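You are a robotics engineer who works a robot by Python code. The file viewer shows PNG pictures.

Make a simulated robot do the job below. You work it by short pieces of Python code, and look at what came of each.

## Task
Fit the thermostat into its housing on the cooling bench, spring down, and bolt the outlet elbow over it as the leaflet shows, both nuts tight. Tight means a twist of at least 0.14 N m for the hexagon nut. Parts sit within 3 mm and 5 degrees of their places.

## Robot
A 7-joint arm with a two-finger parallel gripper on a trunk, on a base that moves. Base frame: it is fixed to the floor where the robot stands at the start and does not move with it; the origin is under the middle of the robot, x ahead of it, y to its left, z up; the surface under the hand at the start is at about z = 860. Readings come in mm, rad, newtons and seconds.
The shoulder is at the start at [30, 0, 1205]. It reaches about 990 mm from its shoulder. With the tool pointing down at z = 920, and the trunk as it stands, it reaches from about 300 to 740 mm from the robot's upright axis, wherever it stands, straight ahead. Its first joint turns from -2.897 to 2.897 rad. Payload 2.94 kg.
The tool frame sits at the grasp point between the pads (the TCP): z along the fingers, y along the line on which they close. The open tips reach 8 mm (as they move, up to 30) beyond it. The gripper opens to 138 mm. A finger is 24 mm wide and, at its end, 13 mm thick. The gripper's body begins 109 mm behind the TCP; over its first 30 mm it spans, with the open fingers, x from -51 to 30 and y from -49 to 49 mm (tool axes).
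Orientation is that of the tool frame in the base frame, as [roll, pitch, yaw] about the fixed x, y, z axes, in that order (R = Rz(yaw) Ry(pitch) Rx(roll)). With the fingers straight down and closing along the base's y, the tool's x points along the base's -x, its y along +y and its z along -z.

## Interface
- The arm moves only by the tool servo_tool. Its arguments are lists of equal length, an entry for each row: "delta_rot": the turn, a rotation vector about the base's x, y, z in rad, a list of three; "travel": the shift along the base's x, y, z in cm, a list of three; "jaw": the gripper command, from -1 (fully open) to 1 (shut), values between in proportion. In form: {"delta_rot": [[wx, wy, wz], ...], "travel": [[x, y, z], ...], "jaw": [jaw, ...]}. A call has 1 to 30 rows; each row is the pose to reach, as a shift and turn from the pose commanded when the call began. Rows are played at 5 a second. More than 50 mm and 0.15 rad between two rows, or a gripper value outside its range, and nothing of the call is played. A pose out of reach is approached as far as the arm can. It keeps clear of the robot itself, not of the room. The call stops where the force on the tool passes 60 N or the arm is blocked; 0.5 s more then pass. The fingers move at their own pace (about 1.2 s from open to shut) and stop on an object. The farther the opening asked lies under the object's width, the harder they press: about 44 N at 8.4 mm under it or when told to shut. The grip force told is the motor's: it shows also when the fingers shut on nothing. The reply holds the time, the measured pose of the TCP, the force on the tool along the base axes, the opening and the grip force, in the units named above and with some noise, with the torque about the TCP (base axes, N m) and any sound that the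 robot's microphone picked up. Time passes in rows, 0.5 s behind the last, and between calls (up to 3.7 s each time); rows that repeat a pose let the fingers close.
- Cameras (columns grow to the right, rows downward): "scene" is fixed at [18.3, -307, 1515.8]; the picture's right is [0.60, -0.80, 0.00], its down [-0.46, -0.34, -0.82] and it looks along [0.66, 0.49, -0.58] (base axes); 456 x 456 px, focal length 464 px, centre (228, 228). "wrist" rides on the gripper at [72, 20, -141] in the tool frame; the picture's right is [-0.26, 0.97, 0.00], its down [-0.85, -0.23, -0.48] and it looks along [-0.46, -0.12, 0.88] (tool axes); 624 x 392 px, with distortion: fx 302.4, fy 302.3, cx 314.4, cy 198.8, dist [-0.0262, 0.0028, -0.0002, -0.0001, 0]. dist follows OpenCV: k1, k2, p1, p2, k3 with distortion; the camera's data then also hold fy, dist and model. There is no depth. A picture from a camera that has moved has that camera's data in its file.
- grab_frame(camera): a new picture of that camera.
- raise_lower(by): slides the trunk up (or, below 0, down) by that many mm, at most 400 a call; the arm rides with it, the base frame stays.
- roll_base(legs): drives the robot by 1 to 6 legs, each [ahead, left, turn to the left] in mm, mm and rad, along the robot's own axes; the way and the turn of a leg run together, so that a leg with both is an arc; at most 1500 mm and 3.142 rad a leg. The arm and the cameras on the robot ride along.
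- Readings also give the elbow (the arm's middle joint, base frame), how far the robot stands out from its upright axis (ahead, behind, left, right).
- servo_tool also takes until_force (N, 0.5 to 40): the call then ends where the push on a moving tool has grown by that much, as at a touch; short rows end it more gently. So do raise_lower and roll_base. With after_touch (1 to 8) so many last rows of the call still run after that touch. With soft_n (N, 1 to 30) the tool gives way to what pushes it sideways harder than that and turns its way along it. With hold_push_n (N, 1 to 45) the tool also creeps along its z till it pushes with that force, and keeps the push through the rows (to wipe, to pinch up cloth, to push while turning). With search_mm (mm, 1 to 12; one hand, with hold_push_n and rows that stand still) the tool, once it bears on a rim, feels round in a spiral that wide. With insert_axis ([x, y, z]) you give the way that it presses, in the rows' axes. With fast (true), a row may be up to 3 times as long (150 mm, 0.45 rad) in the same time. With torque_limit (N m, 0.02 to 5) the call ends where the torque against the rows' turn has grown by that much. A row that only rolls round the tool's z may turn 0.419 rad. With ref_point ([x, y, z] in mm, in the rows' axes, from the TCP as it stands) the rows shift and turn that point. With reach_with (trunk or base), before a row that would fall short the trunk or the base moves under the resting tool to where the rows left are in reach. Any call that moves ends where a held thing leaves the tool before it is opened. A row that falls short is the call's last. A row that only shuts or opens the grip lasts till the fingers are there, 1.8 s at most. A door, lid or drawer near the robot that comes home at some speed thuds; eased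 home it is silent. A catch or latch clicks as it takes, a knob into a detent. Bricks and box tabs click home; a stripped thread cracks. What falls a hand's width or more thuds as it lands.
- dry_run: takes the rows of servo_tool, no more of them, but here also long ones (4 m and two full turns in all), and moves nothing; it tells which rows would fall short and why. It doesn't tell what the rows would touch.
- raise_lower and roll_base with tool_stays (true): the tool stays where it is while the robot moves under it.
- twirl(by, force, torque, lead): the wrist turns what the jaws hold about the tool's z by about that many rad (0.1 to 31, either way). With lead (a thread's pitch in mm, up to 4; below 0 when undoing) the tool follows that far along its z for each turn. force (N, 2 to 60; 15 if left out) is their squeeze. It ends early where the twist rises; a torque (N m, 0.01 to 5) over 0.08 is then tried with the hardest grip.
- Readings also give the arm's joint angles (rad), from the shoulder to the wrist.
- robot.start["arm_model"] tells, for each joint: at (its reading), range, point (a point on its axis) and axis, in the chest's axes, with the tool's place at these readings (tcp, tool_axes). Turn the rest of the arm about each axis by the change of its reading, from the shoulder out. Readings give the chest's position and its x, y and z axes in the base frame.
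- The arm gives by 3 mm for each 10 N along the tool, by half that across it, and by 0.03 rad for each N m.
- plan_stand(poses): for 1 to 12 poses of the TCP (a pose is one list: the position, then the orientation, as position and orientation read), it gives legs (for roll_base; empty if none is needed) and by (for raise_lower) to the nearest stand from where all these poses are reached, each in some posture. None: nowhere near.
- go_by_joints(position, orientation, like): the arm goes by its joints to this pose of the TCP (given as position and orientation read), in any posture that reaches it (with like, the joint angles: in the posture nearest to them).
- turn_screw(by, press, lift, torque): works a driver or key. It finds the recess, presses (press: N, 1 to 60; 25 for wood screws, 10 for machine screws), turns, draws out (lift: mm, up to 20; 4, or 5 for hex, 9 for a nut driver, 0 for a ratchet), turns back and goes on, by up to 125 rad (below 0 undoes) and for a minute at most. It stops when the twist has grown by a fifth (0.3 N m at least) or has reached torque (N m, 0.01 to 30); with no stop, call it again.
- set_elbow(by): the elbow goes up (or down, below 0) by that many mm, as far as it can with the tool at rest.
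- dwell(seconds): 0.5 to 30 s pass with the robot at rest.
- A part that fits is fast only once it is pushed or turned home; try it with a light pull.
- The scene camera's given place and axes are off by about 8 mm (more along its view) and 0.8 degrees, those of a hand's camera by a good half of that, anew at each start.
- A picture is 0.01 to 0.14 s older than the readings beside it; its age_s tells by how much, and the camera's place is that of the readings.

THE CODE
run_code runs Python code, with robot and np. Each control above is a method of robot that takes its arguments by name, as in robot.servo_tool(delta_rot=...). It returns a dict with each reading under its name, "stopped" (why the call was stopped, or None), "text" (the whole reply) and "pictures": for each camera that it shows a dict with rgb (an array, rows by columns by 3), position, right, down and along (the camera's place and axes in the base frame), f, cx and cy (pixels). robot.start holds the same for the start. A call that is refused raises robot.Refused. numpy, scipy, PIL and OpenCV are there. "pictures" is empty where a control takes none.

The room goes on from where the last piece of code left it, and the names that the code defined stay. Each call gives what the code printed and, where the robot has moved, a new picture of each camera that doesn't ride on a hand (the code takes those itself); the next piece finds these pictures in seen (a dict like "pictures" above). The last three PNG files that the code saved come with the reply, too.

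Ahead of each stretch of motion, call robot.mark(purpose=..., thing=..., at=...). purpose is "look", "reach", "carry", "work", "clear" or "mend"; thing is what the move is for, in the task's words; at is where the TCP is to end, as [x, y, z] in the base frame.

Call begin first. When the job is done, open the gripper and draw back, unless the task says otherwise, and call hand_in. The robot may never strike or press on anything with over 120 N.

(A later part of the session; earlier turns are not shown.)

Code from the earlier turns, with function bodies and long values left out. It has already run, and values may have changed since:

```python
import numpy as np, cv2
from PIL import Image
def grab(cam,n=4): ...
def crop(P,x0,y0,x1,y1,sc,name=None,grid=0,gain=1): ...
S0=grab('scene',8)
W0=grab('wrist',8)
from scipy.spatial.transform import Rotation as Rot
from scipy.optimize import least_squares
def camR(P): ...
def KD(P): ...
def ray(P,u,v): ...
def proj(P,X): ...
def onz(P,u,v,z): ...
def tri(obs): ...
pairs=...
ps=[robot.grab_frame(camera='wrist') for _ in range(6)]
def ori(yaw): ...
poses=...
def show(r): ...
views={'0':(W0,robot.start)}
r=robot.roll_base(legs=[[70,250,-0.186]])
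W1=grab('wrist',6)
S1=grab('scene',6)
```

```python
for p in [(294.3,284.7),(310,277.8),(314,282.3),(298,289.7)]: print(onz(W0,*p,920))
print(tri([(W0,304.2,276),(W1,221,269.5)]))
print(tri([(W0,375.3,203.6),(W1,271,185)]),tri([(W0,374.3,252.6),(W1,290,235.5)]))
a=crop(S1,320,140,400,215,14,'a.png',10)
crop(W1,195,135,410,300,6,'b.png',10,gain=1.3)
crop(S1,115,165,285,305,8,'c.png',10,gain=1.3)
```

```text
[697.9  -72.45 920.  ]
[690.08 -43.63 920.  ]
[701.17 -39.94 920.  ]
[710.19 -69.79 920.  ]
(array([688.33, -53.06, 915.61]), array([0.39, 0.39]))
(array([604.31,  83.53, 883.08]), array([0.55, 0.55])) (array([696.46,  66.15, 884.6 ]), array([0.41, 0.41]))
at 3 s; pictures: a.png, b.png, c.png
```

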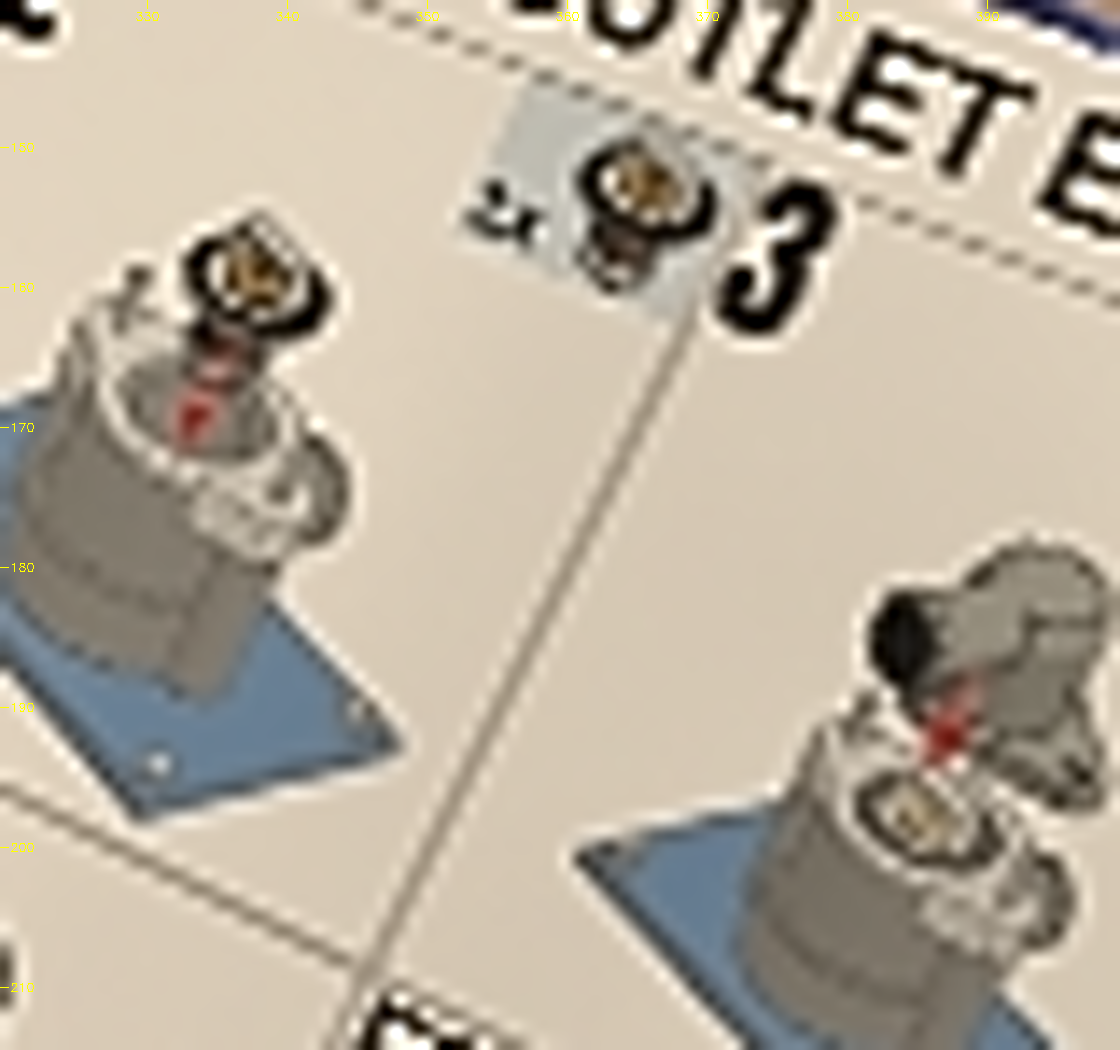

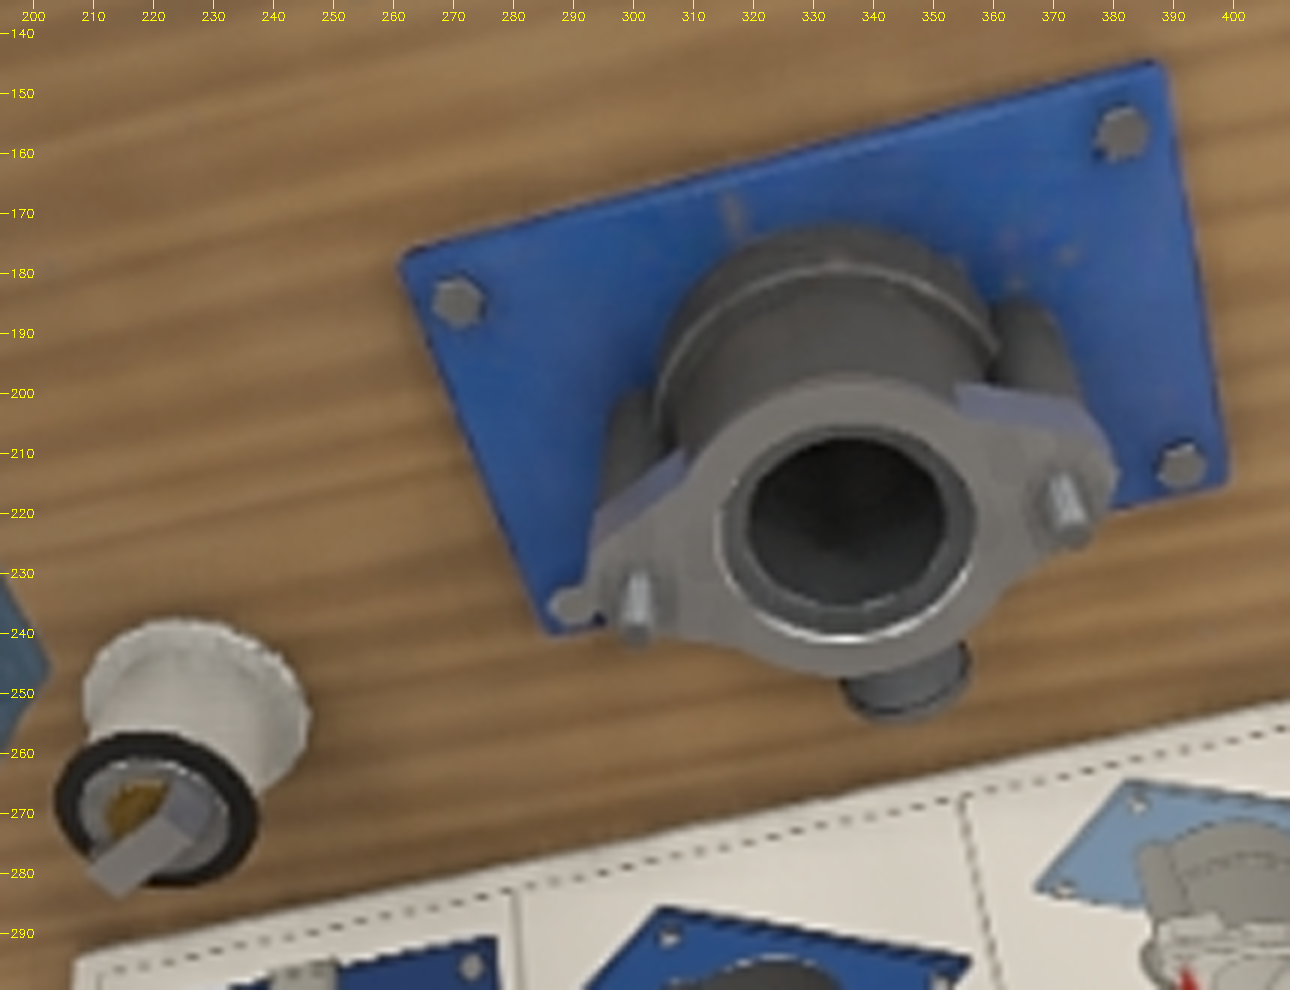

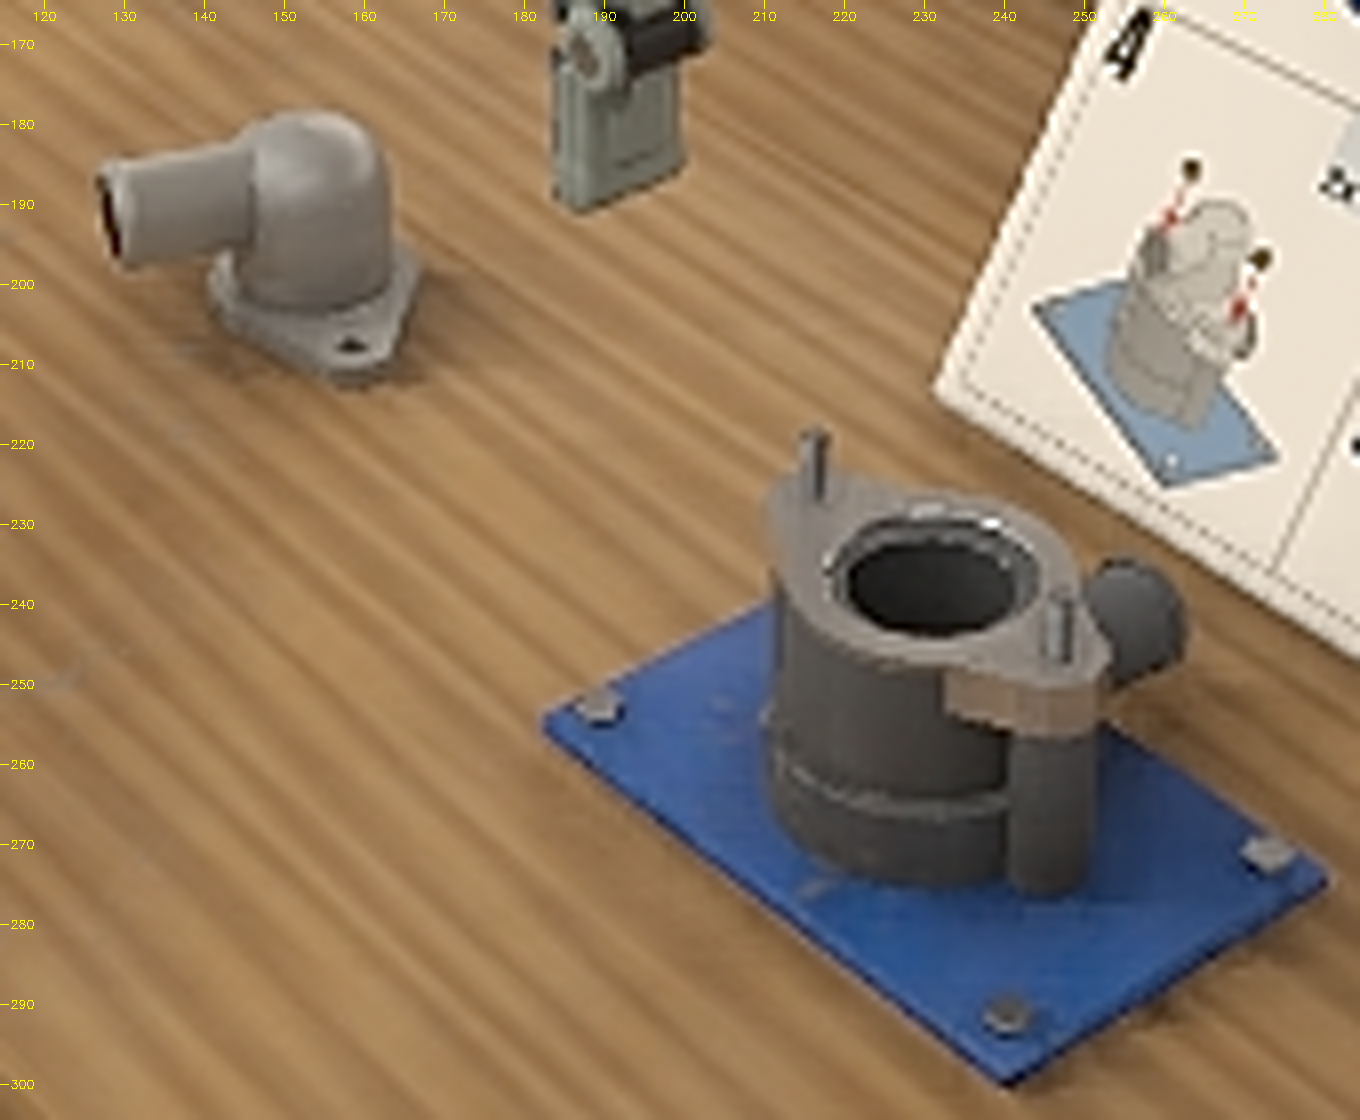

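```python
def Rdown(psi): return Rot.from_euler('z',psi).as_matrix()@np.diag([-1.,1,-1])
def Rof(r): return Rot.from_euler('xyz',r['orientation']).as_matrix()
def jaw_of(op): return float(np.clip(1-op/69.,-1,1))
class St: pass
st=St(); st.p=np.array(r['position']); st.R=Rdown(-0.193); st.op=138.; st.r=r
def rows_for(wps,speed=40,rs=0.12,hold=0,minrows=2):
    # wps: list of (pos,R,opening); smooth start and end over the whole path
    from scipy.spatial.transform import Slerp
    P=[st.p]+[np.array(w[0],float) for w in wps]; Rs=[st.R]+[w[1] for w in wps]; O=[st.op]+[w[2] for w in wps]
    c=[0]
    for i in range(len(wps)):
        a=np.linalg.norm(Rot.from_matrix(Rs[i+1]@Rs[i].T).as_rotvec())
        c.append(c[-1]+max(np.linalg.norm(P[i+1]-P[i])/speed,a/rs,1e-3))
    c=np.array(c); n=max(minrows,int(np.ceil(c[-1]))+(2 if c[-1]>2 else 0))
    v=np.ones(n)
    if n>=5: v[0]=v[-1]=.35; v[1]=v[-2]=.75
    t=np.cumsum(v)/v.sum()*c[-1]; t=np.minimum(t,c[-1])
    sl=Slerp(c,Rot.from_matrix(np.array(Rs)))
    tr=[];dr=[];jw=[]
    for x in t:
        p=np.array([np.interp(x,c,[q[k] for q in P]) for k in range(3)])
        tr.append(((p-st.p)/10).tolist()); dr.append((sl(x)*Rot.from_matrix(st.R).inv()).as_rotvec().tolist()); jw.append(jaw_of(np.interp(x,c,O)))
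    for _ in range(hold): tr.append(tr[-1]);dr.append(dr[-1]);jw.append(jw[-1])
    return dict(travel=tr,delta_rot=dr,jaw=jw)
def go(wps,speed=40,rs=0.12,hold=0,minrows=2,quiet=False,**kw):
    rows=rows_for(wps,speed,rs,hold,minrows)
    r=robot.servo_tool(**rows,**kw); st.r=r; st.op=wps[-1][2]
    if r['stopped'] or 'hold_push_n' in kw or 'soft_n' in kw: st.p=np.array(r['position']); st.R=Rof(r) if 'soft_n' in kw else wps[-1][1]
    else: st.p=np.array(wps[-1][0],float); st.R=wps[-1][1]
    if not quiet: show(r)
    return r
def view(name,n=6):
    W=grab('wrist',n); views[name]=(W,st.r); return W
robot.mark(purpose='reach',thing='thermostat',at=[688,-53,925])
r=go([([620,70,1060],Rdown(0.08),100)])
W2=view('2'); crop(W2,0,0,624,392,2,'a.png',50)
```

```text
{'time': 4.7, 'position': [618.0, 70.3, 1060.0], 'orientation': [-3.141, -0.001, -3.061], 'contact_force': [-0.1, -0.3, 1.1], 'torque': [-0.01, 0.01, 0.0], 'opening': 99.7, 'grip_force': 0.0, 'stopped': None}
['joint angles: [0.36, 0.555, 0.309, 1.62, -0.19, 0.998, -0.264]', "joints allow a turn about the tool's z of: [4.189, -3.316]", 'robot x, y, heading: [96.2, 240.9, -0.192]']
at 5 s; pictures: scene, a.png
```

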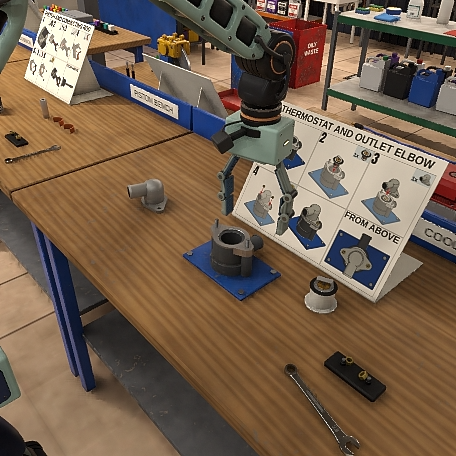

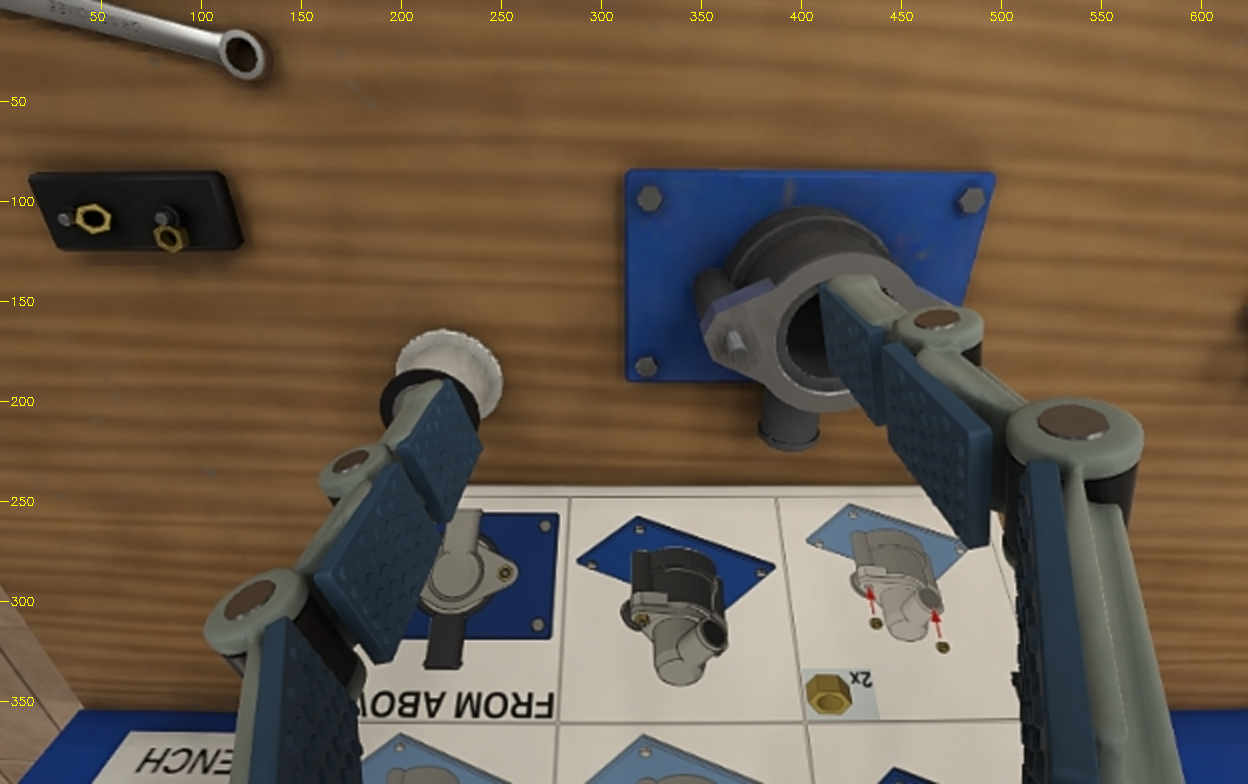

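```python
r=go([([686,-52,978],Rdown(0.28),60)])
W3=view('3'); crop(W3,0,0,624,392,2,'a.png',50); crop(W3,260,130,380,250,10,'b.png',10,gain=1.3)
crop(W2,10,80,130,135,11,'c.png',10,gain=1.4)
```

```text
{'time': 7.0, 'position': [684.4, -53.9, 977.9], 'orientation': [-3.138, -0.001, -2.857], 'contact_force': [0.1, 0.0, 0.4], 'torque': [0.01, -0.02, 0.02], 'opening': 59.7, 'grip_force': 0.1, 'stopped': None}
['joint angles: [0.438, 0.951, 0.291, 1.147, -0.274, 1.08, -0.611]', "joints allow a turn about the tool's z of: [4.189, -2.618]", 'robot x, y, heading: [96.2, 240.9, -0.192]']
at 7 s; pictures: scene, a.png, b.png, c.png
```

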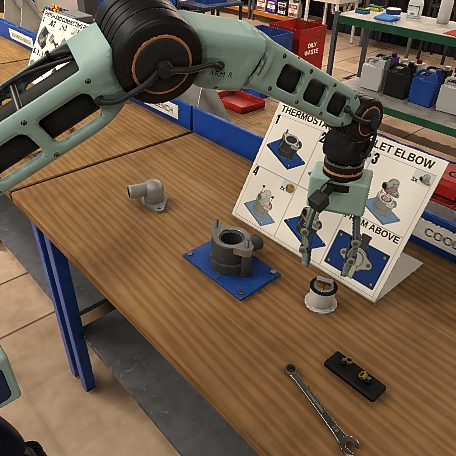

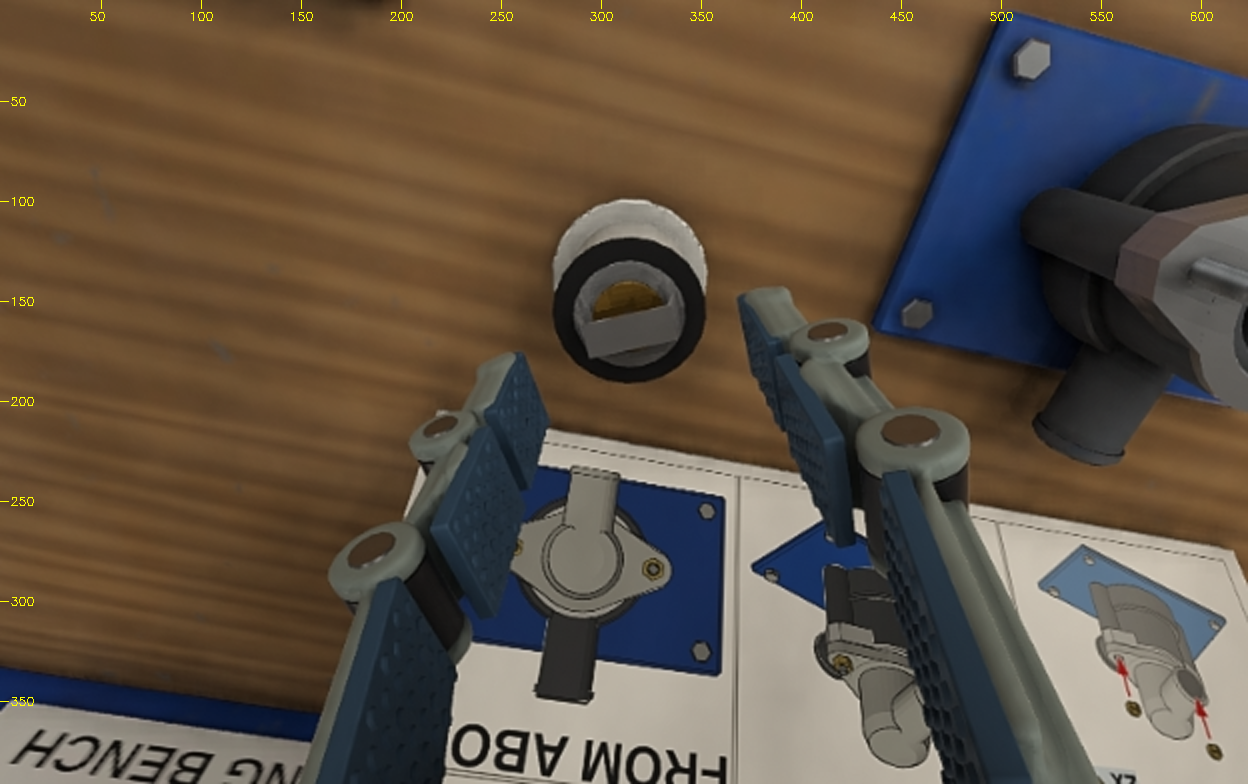

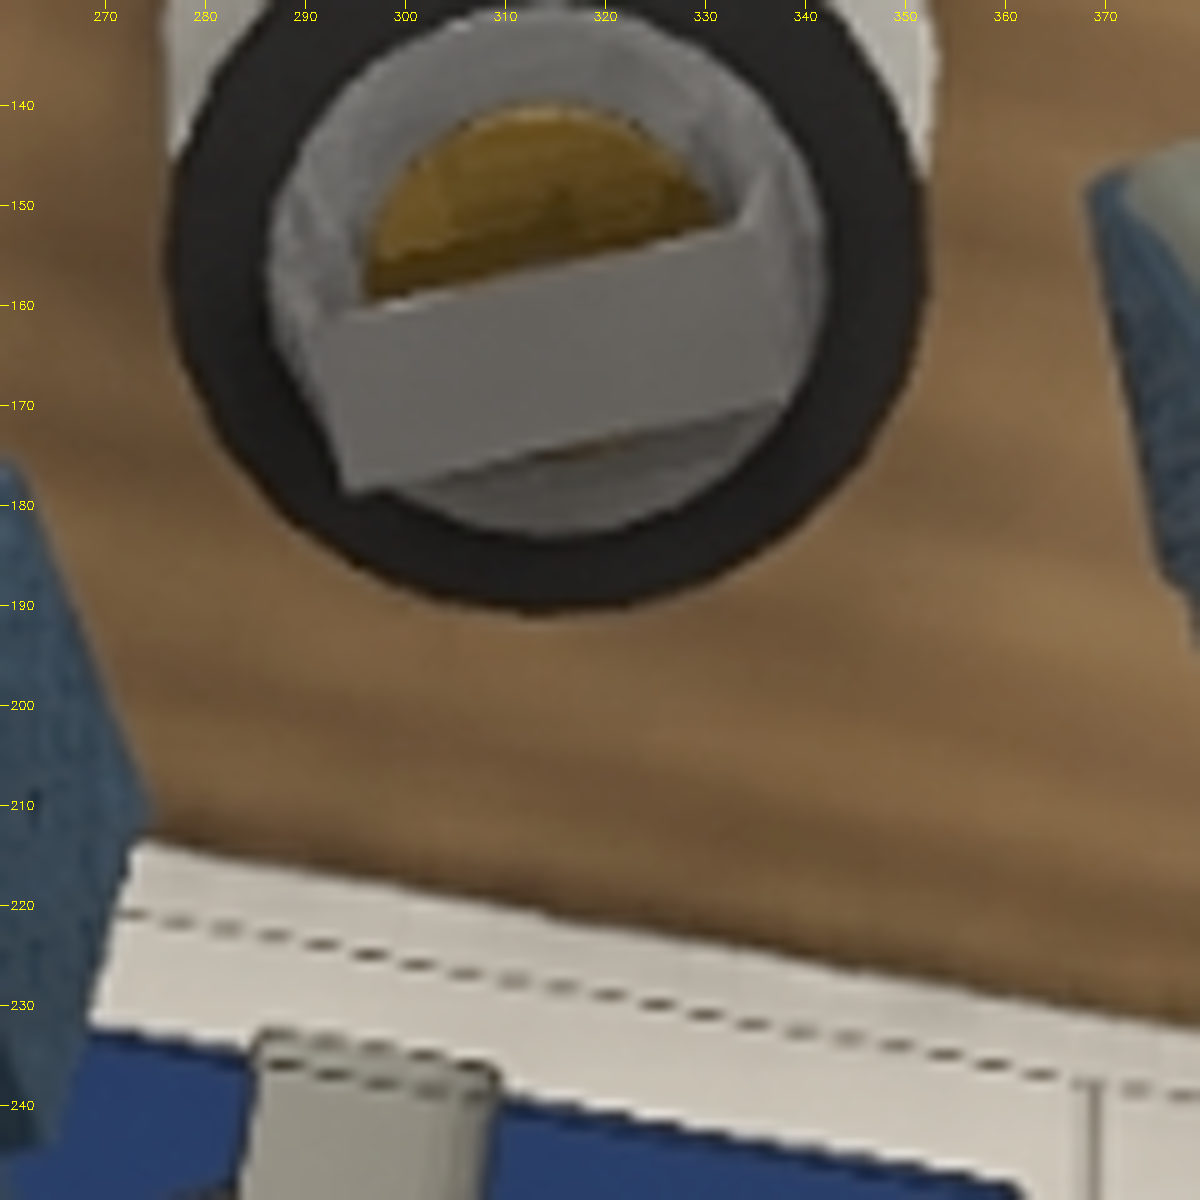

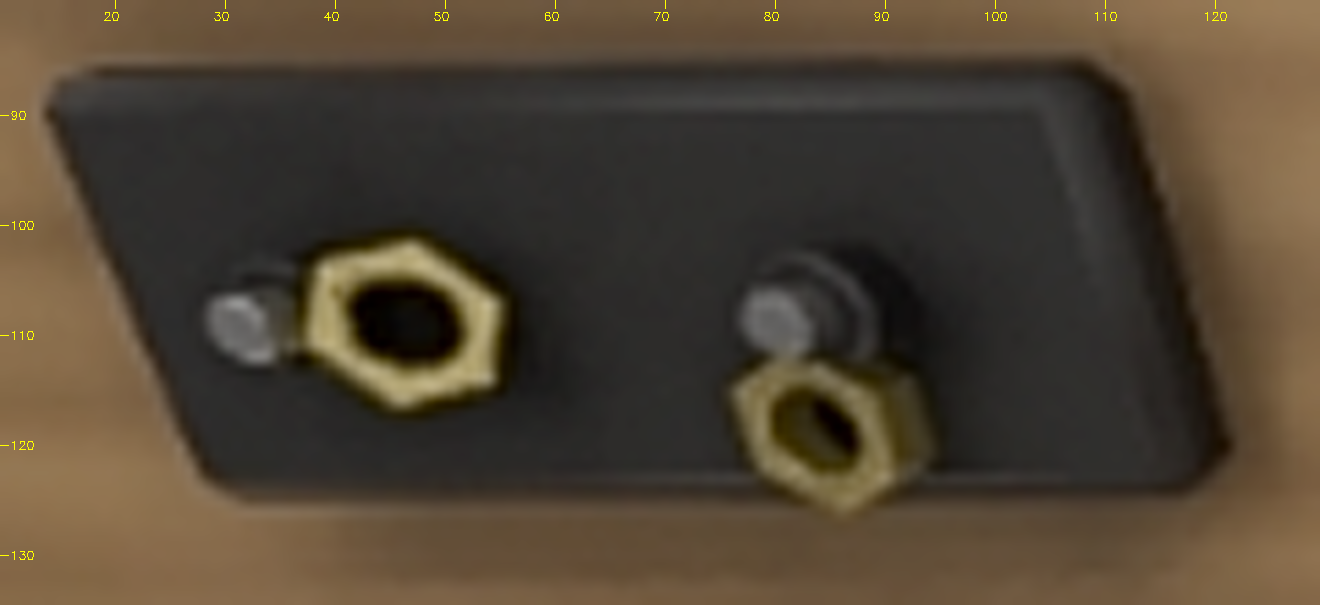

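```python
for k,(W,rr) in views.items():
    R=Rof(rr); p=np.array(rr['position'])
    print(k, R.T@(W['position']-p), (R.T@camR(W)).T.ravel()*100)
def mask_fingers(W):
    im=W['rgb'].astype(int); 
    return im
sift=cv2.SIFT_create(nfeatures=0,contrastThreshold=0.01,edgeThreshold=8)
feat={}
def feats(k):
    if k not in feat:
        g=cv2.cvtColor(views[k][0]['rgb'],cv2.COLOR_RGB2GRAY); g=cv2.resize(g,None,fx=2,fy=2,interpolation=cv2.INTER_CUBIC)
        kp,d=sift.detectAndCompute(g,None); feat[k]=((np.array([q.pt for q in kp])+.25)/2-.5,d)
    return feat[k]
def match(a,b):
    pa,da=feats(a);pb,db=feats(b)
    m=cv2.BFMatcher().knnMatch(da,db,k=2); out=[]
    for x,y in m:
        if x.distance<.8*y.distance:
            A=pa[x.queryIdx];B=pb[x.trainIdx]
            if np.linalg.norm(A-B)<4: continue
            X,e=tri([(views[a][0],*A),(views[b][0],*B)])
            if e.max()<3 and 840<X[2]<1100: out.append((A,B,X,e[0]))
    return out
M={}
ks=list(views)
for i,a in enumerate(ks):
    for b in ks[i+1:]:
        M[a,b]=match(a,b); print(a,b,len(M[a,b]), np.median([m[3] for m in M[a,b]]))
crop(W3,230,130,420,260,7,'a.png',10,gain=1.3)
crop(W0,160,120,520,310,4,'b.png',10,gain=1.3)
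```

```text
0 [  72.23   18.43 -142.32] [-26.1   96.53   0.08 -84.89 -22.91 -47.63 -45.96 -12.5   87.93]
1 [  73.74   19.52 -142.43] [-25.97  96.57   0.12 -84.96 -22.79 -47.56 -45.9  -12.46  87.96]
2 [  73.4    19.58 -142.64] [-26.11  96.53  -0.   -84.91 -22.96 -47.57 -45.92 -12.42  87.96]
3 [  74.07   21.01 -141.9 ] [-26.02  96.56   0.05 -85.07 -22.9  -47.32 -45.68 -12.36  88.1 ]
0 1 265 0.44625071783686143
0 2 191 0.18913899794336833
0 3 79 1.266582849496959
1 2 231 0.733408846259011
1 3 60 1.7577763488418485
2 3 162 0.9554092100614209
at 7 s; pictures: a.png, b.png
```

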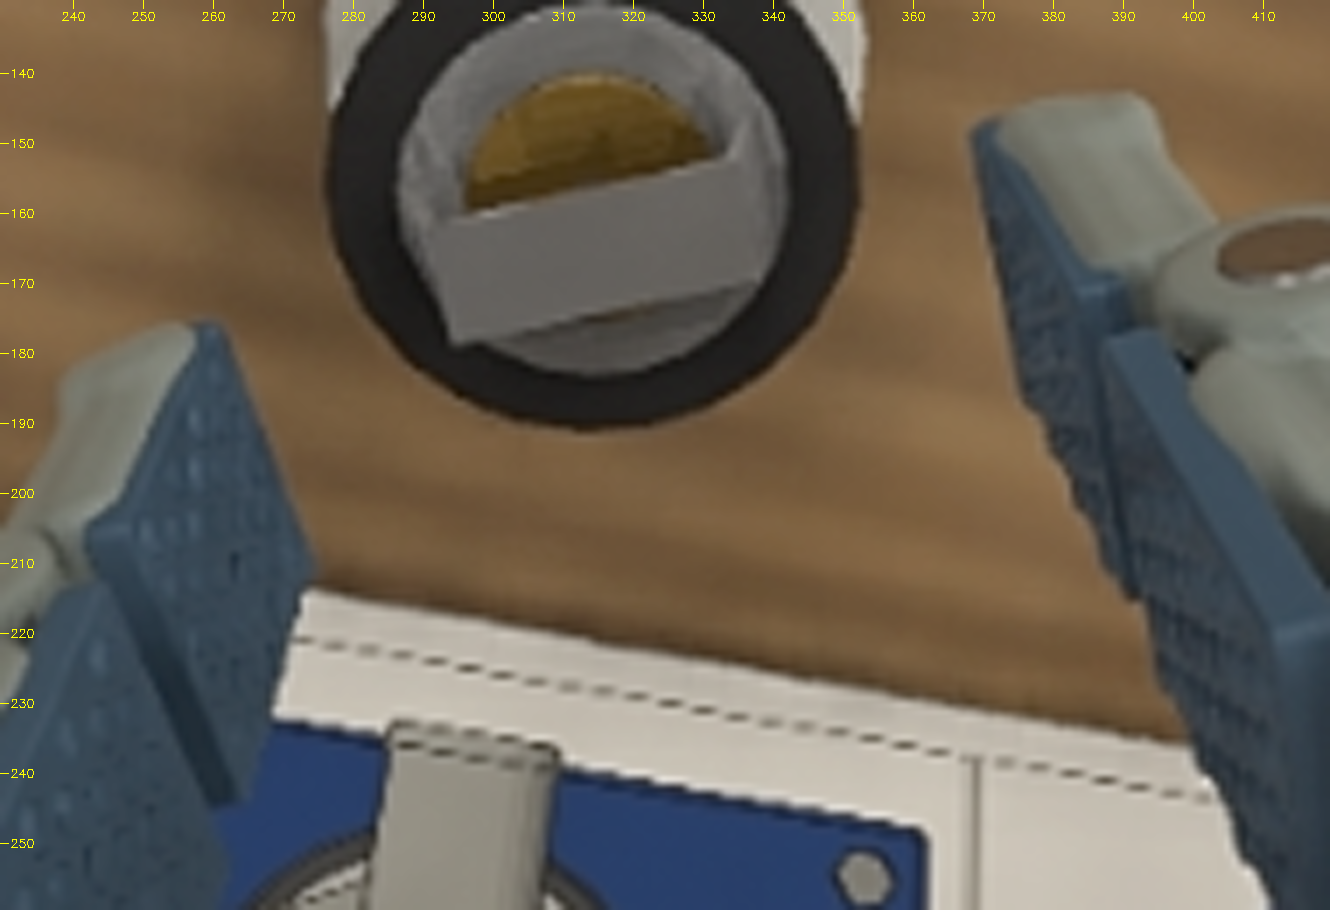

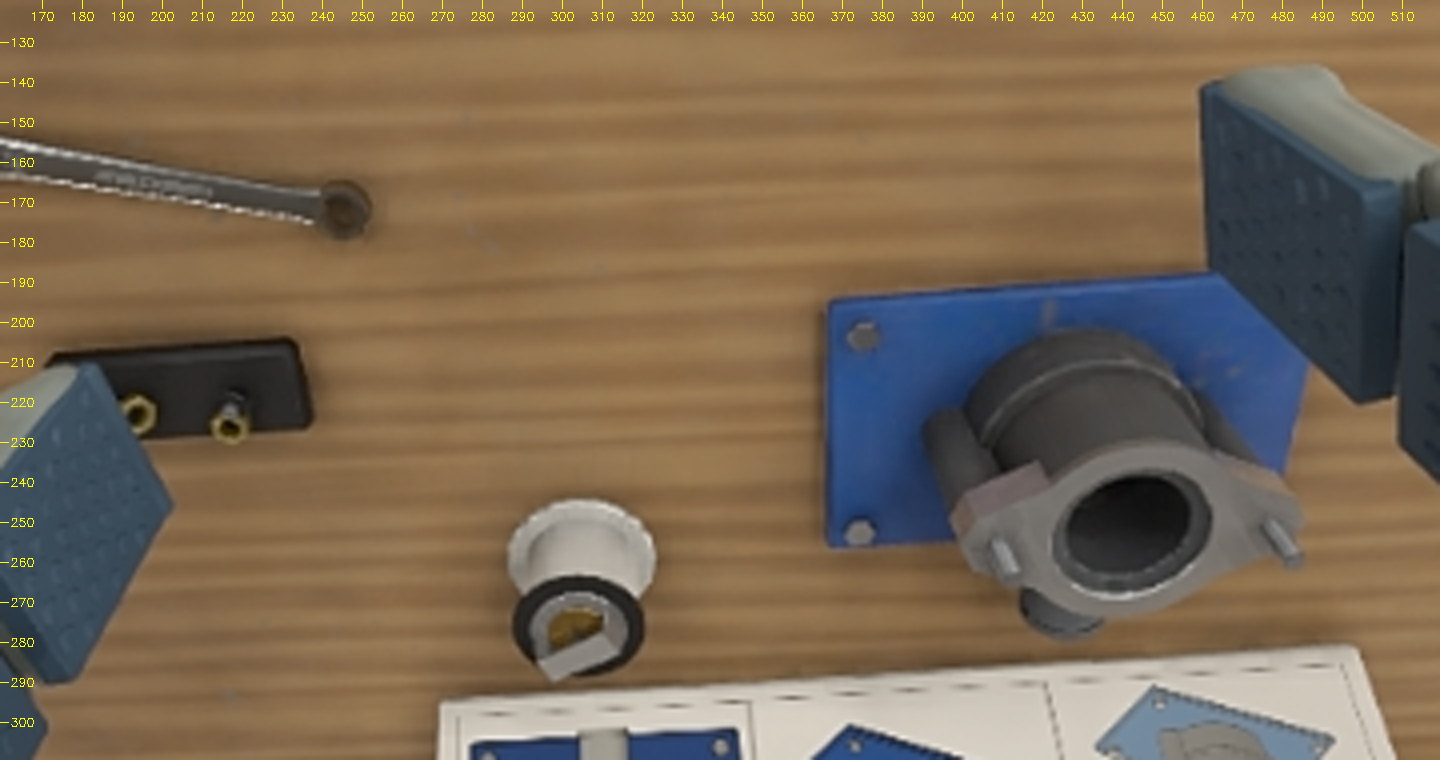

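```python
Rtc=np.array([[-.2605,.9655,0],[-.8495,-.229,-.4753],[-.4588,-.1238,.8798]]).T
u_,_,vt=np.linalg.svd(Rtc); Rtc=u_@vt; ptc=np.array([72.,20,-141])
def norm_pts(P,uv):
    K,D=KD(P); n=cv2.undistortPoints(np.array(uv,float).reshape(-1,1,2)+.5,K,D)[:,0]
    d=np.c_[n,np.ones(len(n))]; return d/np.linalg.norm(d,axis=1)[:,None]
pads=[(137.9,[(184,210.5),(202.7,245.5),(459.7,141),(461,187)]),(59.7,[(261.5,175.7),(274.5,211),(368,148),(375.7,187.3)])]
def corrected(W,he,dv=np.zeros(6)):
    R=camR(W); Q=dict(W)
    Q['position']=W['position']+R@he[:3]+dv[:3]
    R2=Rot.from_rotvec(dv[3:]).as_matrix()@R@Rot.from_rotvec(he[3:]).as_matrix()
    Q['right'],Q['down'],Q['along']=R2.T; return Q
def toolcam(he):
    Q=dict(W0); Q['position']=ptc.copy(); Q['right'],Q['down'],Q['along']=Rtc.T
    return corrected(Q,he)
def run_ba(M,ks,verbose=True):
    D={k:(norm_pts(W0,[m[0] for m in v]),norm_pts(W0,[m[1] for m in v])) for k,v in M.items() if len(v)>5}
    def res(x):
        he=x[:6]; out=[he[:3]/3,he[3:]/0.006]
        C={}
        for i,k in enumerate(ks):
            dv=x[6+6*i:12+6*i]; Q=corrected(views[k][0],he,dv); C[k]=(Q['position'],camR(Q)); out+= [dv[:3]/.6,dv[3:]/.0015]
        for (a,b),(da,db) in D.items():
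            A=da@C[a][1].T;B=db@C[b][1].T;t=C[b][0]-C[a][0];t=t/np.linalg.norm(t)
            na=np.cross(t,A);nb=np.cross(t,B)
            e=np.sum(na*B,1)/np.sqrt((na**2).sum(1)+(nb**2).sum(1))*302/.4
            out.append(np.sign(e)*np.sqrt(np.log1p(e**2)))
        T=toolcam(he); ex=x[6+6*len(ks):]
        for j,(op,pts) in enumerate(pads):
            X=[[ex[0],-op/2,ex[1+j]],[-ex[0],-op/2,ex[1+j]],[ex[0],op/2,ex[1+j]],[-ex[0],op/2,ex[1+j]]]
            out.append((proj(T,X)-np.array(pts)).ravel()/1.0)
        return np.concatenate(out)
    x0=np.r_[np.zeros(6+6*len(ks)),11,[8,25,28,28,28][:len(pads)]]
    s=least_squares(res,x0,x_scale=np.r_[np.tile([1,1,1,.003,.003,.003],1+len(ks)),np.ones(1+len(pads))])
    if verbose:
        cov=np.linalg.inv(s.jac.T@s.jac); print('he',s.x[:3],s.x[3:6]*1000,'sd',np.sqrt(np.diag(cov))[:3],np.sqrt(np.diag(cov))[3:6]*1000)
        for i,k in enumerate(ks): print(k,s.x[6+6*i:9+6*i],s.x[9+6*i:12+6*i]*1000)
        print('pads',s.x[6+6*len(ks):],s.fun[-8*len(pads):], 'med',np.median(abs(s.fun)))
    return s.x[:6],{k:corrected(views[k][0],s.x[:6],s.x[6+6*i:12+6*i]) for i,k in enumerate(ks)}
he,V=run_ba(M,ks)
print(toolcam(he)['position'])
print(tri([(V['0'],375.3,203.6),(V['1'],271,185),(V['2'],324,99),(V['3'],515.5,29)]))
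print(tri([(V['0'],374.3,252.6),(V['1'],290,235.5),(V['2'],322.6,182.5),(V['3'],458,156.3)]))
for a,b in [((294.3,284.7),(290,161.5)),((310,277.8),(335,151)),((314,282.3),(338.5,169.5)),((298,289.7),(294,179))]: print(tri([(V['0'],*a),(V['3'],*b)]))
```

```text
he [-3.2   2.97  1.56] [ 2.95 -1.24  1.57] sd [0.5  1.48 2.65] [2.53 2.59 2.44]
0 [-0.62  0.12  0.3 ] [-0.01 -0.07  0.31]
1 [ 0.26 -0.21 -0.22] [-0.01  1.27 -0.46]
2 [-0.05 -0.23 -0.67] [-0.15 -0.29  0.03]
3 [0.4  0.31 0.59] [ 0.73 -0.51  0.04]
pads [11.79 -8.18 11.94] [-0.63 -0.53  0.42  0.37 -0.37  0.53  0.41 -0.54 -0.2  -0.13  0.49  0.06 -0.02  0.42 -0.14 -0.16] med 0.3413632187932145
[  69.59   16.03 -141.04]
(array([602.45,  79.72, 886.51]), array([0.42, 0.85, 0.32, 0.47]))
(array([694.61,  62.14, 886.22]), array([0.2 , 0.42, 0.55, 0.06]))
(array([683.16, -71.39, 935.81]), array([0.34, 0.34]))
(array([674.61, -43.05, 937.42]), array([0.14, 0.14]))
(array([688.25, -40.09, 934.34]), array([0.47, 0.47]))
(array([696.11, -69.14, 934.56]), array([0.2, 0.2]))
at 7 s; pictures: none, as the robot has not moved
```

```python
from scipy.ndimage import map_coordinates, gaussian_filter
def gray(P): return P['rgb'].astype(float)@[.3,.5,.2]
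def circ(c,r,n=90,a0=0,a1=2*np.pi,ax=None):
    a=np.linspace(a0,a1,n,endpoint=False); L=np.c_[r*np.cos(a),r*np.sin(a),0*a]
    if ax is not None: L=L@ax.T
    return np.array(c)+L
def edge_pts(P,c,r,sign,a0=0,a1=2*np.pi,rng=2.5,n=72,thr=4):
    g=gaussian_filter(gray(P),.5); uv=proj(P,circ(c,r,n,a0,a1)); uv2=proj(P,circ(c,r+.5,n,a0,a1)); 
    tg=np.gradient(uv,axis=0); N=np.c_[tg[:,1],-tg[:,0]]; N/=np.linalg.norm(N,axis=1)[:,None]; N*=np.sign(np.sum(N*(uv2-uv),1))[:,None]
    s=np.arange(-rng,rng+.01,.1); out=[]
    for p,nn in zip(uv,N):
        q=p+s[:,None]*nn; v=map_coordinates(g,[q[:,1],q[:,0]],order=3,mode='nearest'); d=np.gradient(v,s)*sign
        i=np.argmax(d)
        if 0<i<len(s)-1 and d[i]>thr: out.append(q[i])
    return np.array(out)
def fit_circle(specs,c,r,it=3,fixz=False,rng=3):
    c=np.array(c,float)
    for t in range(it):
        E=[(P,edge_pts(P,c,r,sg,a0,a1,rng=rng if t==0 else 1.5)) for P,sg,a0,a1 in specs]
        Dd=[(P['position'],norm_pts(P,e)@camR(P).T) for P,e in E if len(e)]
        def res(x):
            z=c[2] if fixz else x[2]
            return np.concatenate([np.linalg.norm((o+d*((z-o[2])/d[:,2])[:,None])[:,:2]-x[:2],axis=1)-x[3] for o,d in Dd])
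        s=least_squares(res,np.r_[c,r],loss='soft_l1',f_scale=.3); c=np.r_[s.x[:2],c[2] if fixz else s.x[2]]; r=s.x[3]
    return c,r,np.median(abs(s.fun)),[len(e) for _,e in E]
def overlay(P,curves,box,sc,name=None,gain=1.3,grid=10):
    im=crop(P,*box,sc,None,grid,gain).copy()
    for X in curves:
        uv=(proj(P,X)-np.array(box[:2])+.5)*sc
        if len(uv)==1: cv2.drawMarker(im,tuple(uv[0].astype(int).tolist()),(255,0,0),cv2.MARKER_CROSS,10,1)
        else: cv2.polylines(im,[(uv*8).astype(np.int32)],True,(0,255,0),1,cv2.LINE_AA,3)
    if name: Image.fromarray(im).save(name)
    return im
c0=tri([(V['0'],304.2,276),(V['1'],221,269.5),(V['3'],314.5,156)]);print(c0)
TP=2*np.pi
th_in=fit_circle([(V['0'],-1,2,4.3),(V['1'],-1,1.5,4),(V['3'],-1,0,TP)],c0[0],19.5); print('inner',th_in)
th_out=fit_circle([(V['0'],1,0,TP),(V['1'],1,0,TP),(V['3'],1,0,TP)],c0[0],26); print('outer',th_out)
h0=tri([(V['0'],442.8,252.2),(V['1'],335.3,223.3)]);print(h0)
sR=tri([(V['0'],411.7,262),(V['1'],300.7,238.7),(V['2'],369.3,173.5)]); sL=tri([(V['0'],483,258.8),(V['1'],373.3,222.5)]);print(sR,sL)
hr=fit_circle([(V['0'],1,1.8,4.4),(V['1'],1,1.8,4.4),(V['2'],1,3.3,5.5)],h0[0],27.5); print('recess',hr)
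hb=fit_circle([(V['0'],1,0,TP),(V['1'],1,0,TP),(V['2'],1,3.3,5.5)],h0[0]-[0,0,4],22); print('bore',hb)
ims=[overlay(V['0'],[circ(*hr[:2]),circ(*hb[:2]),[sR[0]],[sL[0]]],(390,215,490,285),7),overlay(V['1'],[circ(*hr[:2]),circ(*hb[:2]),[sR[0]],[sL[0]]],(285,185,385,255),7)]
ims2=[overlay(V['2'],[circ(*hr[:2]),circ(*hb[:2]),[sR[0]],[sL[0]]],(345,130,445,200),7),overlay(V['3'],[circ(*th_in[:2]),circ(*th_out[:2])],(265,122,365,192),7)]
Image.fromarray(np.vstack([np.hstack(ims),np.hstack(ims2)])).save('a.png')
crop(W2,190,130,450,270,5,'b.png',10,gain=1.3)
```

```text
(array([685.98, -55.88, 917.6 ]), array([0.44, 0.45, 0.41]))
inner (array([685.96, -55.85, 920.06]), np.float64(19.465521544999408), np.float64(0.17484789794761113), [72, 72, 70])
outer (array([686.01, -56.  , 918.55]), np.float64(27.113697133247594), np.float64(0.17459112084092254), [66, 66, 72])
(array([663.88, 152.09, 953.65]), array([0.36, 0.36]))
(array([654.78, 106.  , 969.94]), array([0.76, 1.14, 1.09])) (array([672.88, 198.41, 971.71]), array([0.1, 0.1]))
recess (array([663.8 , 152.23, 955.88]), np.float64(27.853326656489), np.float64(0.45664836700123423), [66, 72, 72])
bore (array([665.05, 152.09, 948.84]), np.float64(21.87385678359391), np.float64(0.16105415305696447), [72, 72, 68])
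at 7 s; pictures: a.png, b.png
```

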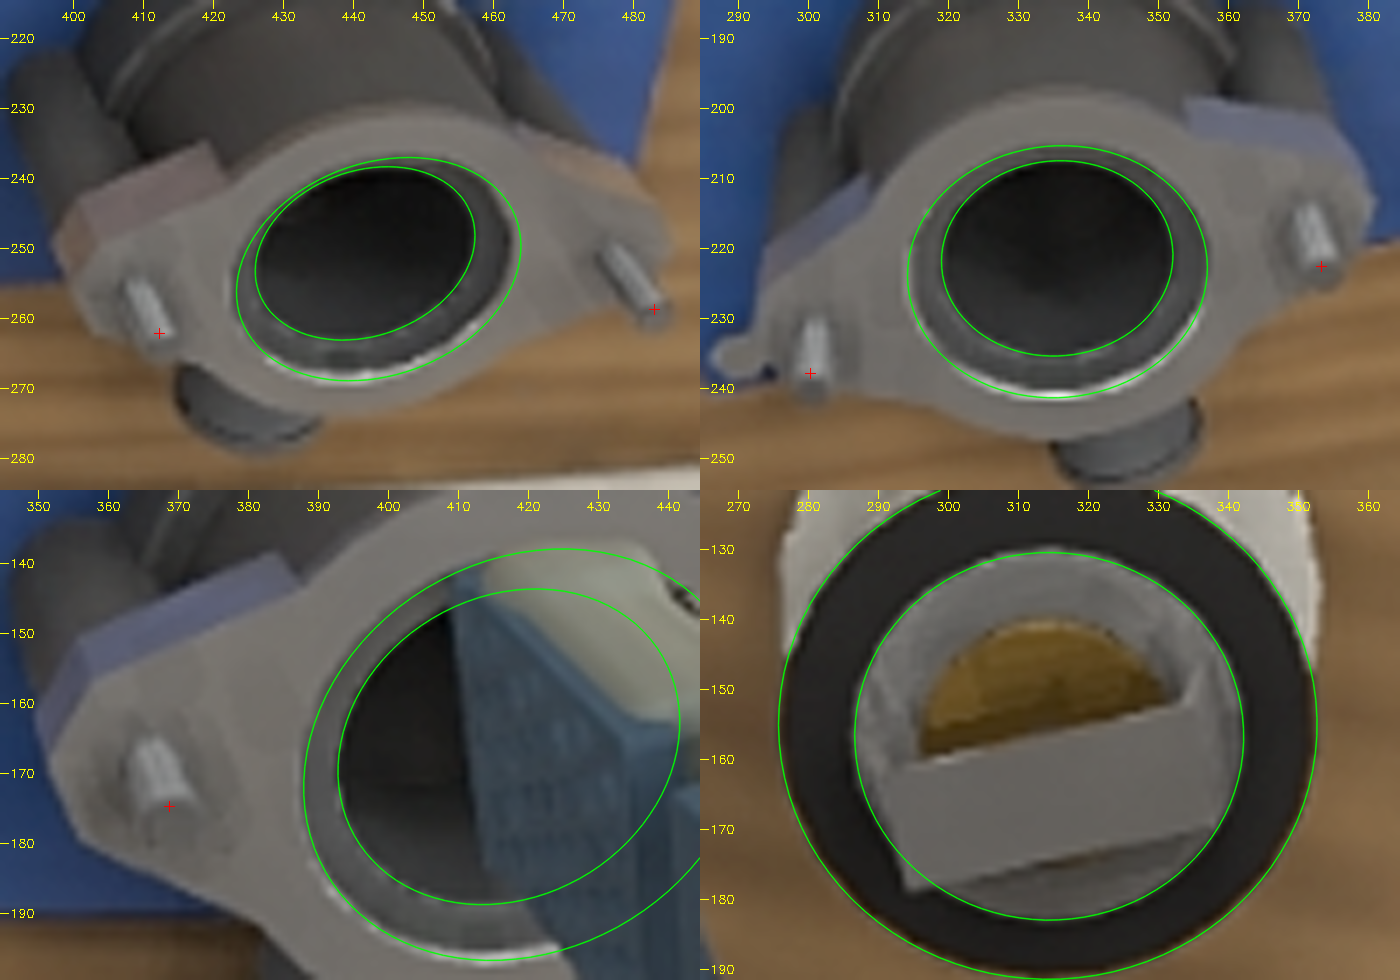

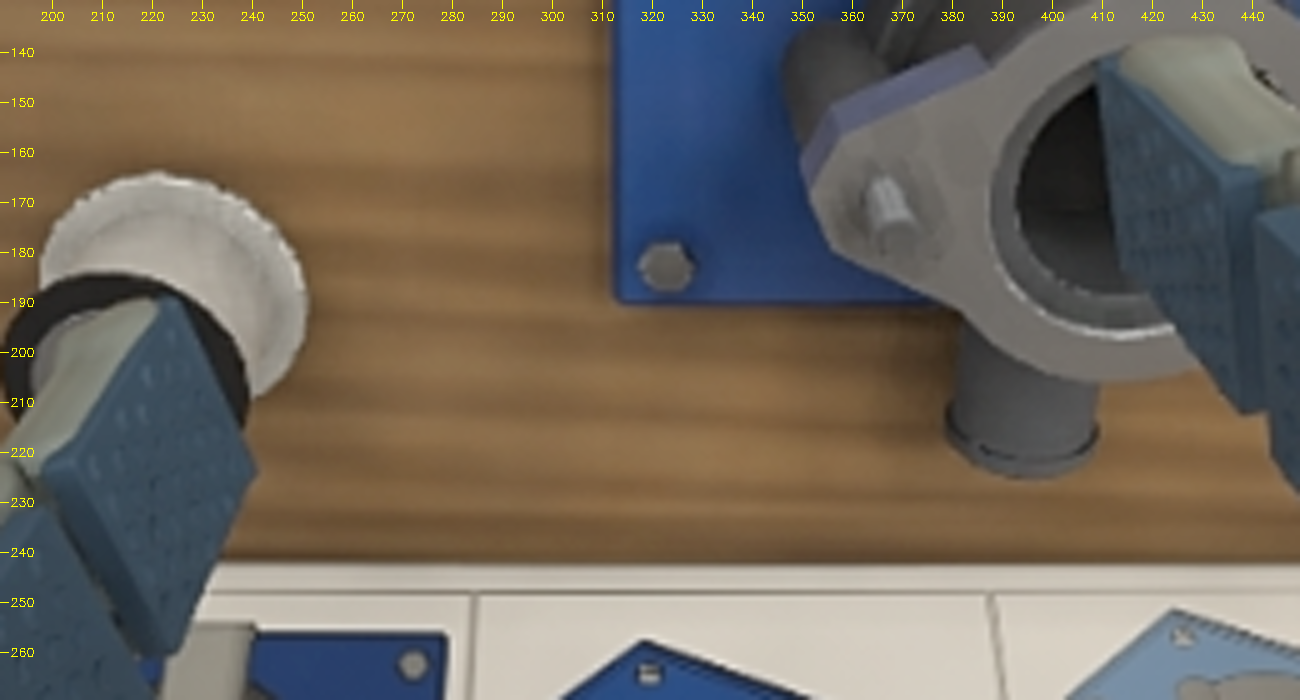

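```python
pads.append((99.7,[(224,189),(241,223.5),(409.3,142.5),(413.3,184)]))
he,V=run_ba(M,ks)
def toolpose(Q):
    T=toolcam(he); R=camR(Q)@camR(T).T; return Q['position']-R@T['position'],R
for k in ks:
    p,R=toolpose(V[k]); print(k,p,views[k][1]['position'],Rot.from_matrix(R).as_euler('xyz')*1000)
B=np.array([onz(V['3'],*b,935.5) for b in [(290,161.5),(335,151),(338.5,169.5),(294,179)]]);print(B,B.mean(0))
hd=np.mean([np.arctan2(*(B[1]-B[0])[1::-1]),np.arctan2(*(B[2]-B[3])[1::-1])]);print(np.degrees(hd))
th=fit_circle([(V['3'],-1,0,TP)],[686,-55.9,920],19.5,fixz=True);print(th)
```

```text
he [-3.11  2.97  1.56] [ 2.85 -1.33  0.96] sd [0.49 1.48 2.65] [2.53 2.58 2.24]
0 [-0.6  0.1  0.3] [-0.02 -0.07  0.27]
1 [ 0.23 -0.2  -0.24] [-0.    1.33 -0.5 ]
2 [-0.06 -0.21 -0.68] [-0.15 -0.26  0.  ]
3 [0.43 0.31 0.62] [ 0.76 -0.55  0.06]
pads [11.8  -8.21 11.9   5.83] [-0.8  -0.62  0.25  0.31 -0.48  0.6   0.29 -0.44 -0.34 -0.18  0.35  0.05 -0.13  0.43 -0.26 -0.11  0.78 -0.09 -0.09  0.65 -0.38 -0.    0.84 -0.56] med 0.34007911242148553
0 [ 431.     32.25 1146.41] [431.7, 33.9, 1144.7] [-3141.13     0.   -3141.33]
1 [ 523.83  193.81 1145.94] [525.6, 194.3, 1144.8] [-3138.49    -1.22  2949.21]
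2 [ 616.68   69.48 1061.01] [618.0, 70.3, 1060.0] [-3140.78    -0.29 -3061.66]
3 [682.3  -53.14 979.28] [684.4, -53.9, 977.9] [-3138.74    -2.68 -2856.71]
[[683.2  -71.65 935.5 ]
 [675.41 -42.72 935.5 ]
 [688.14 -39.74 935.5 ]
 [695.66 -69.18 935.5 ]] [685.6  -55.82 935.5 ]
104.70193430622888
(array([685.99, -55.83, 920.  ]), np.float64(19.52127050866838), np.float64(0.07235194909158871), [70])
at 7 s; pictures: none, as the robot has not moved
```

```python
off=st.p-toolpose(V['3'])[0]; print(off)
robot.mark(purpose='reach',thing='thermostat',at=[686,-56,937])
g=np.array([685.9,-55.8,937])+off
r=go([(g+[0,0,22],Rdown(0.257),48),(g,Rdown(0.257),44)],speed=12,until_force=6)
W4=view('4'); Q=corrected(W4,he); print(toolpose(Q)[0])
overlay(Q,[circ(*th_in[:2]),circ(*th_out[:2]),B],(230,120,410,270),6,'a.png')
```

```text
[ 3.7   1.14 -1.28]
{'time': 9.2, 'position': [689.2, -55.0, 935.5], 'orientation': [3.141, -0.004, -2.884], 'contact_force': [-0.6, -0.1, -0.3], 'torque': [0.01, -0.01, -0.02], 'opening': 44.9, 'grip_force': 0.1, 'stopped': None}
['joint angles: [0.426, 1.031, 0.272, 1.119, -0.276, 1.03, -0.588]', "joints allow a turn about the tool's z of: [4.189, -2.793]", 'robot x, y, heading: [96.2, 240.9, -0.192]']
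[688.15 -54.97 936.05]
at 9 s; pictures: scene, a.png
```

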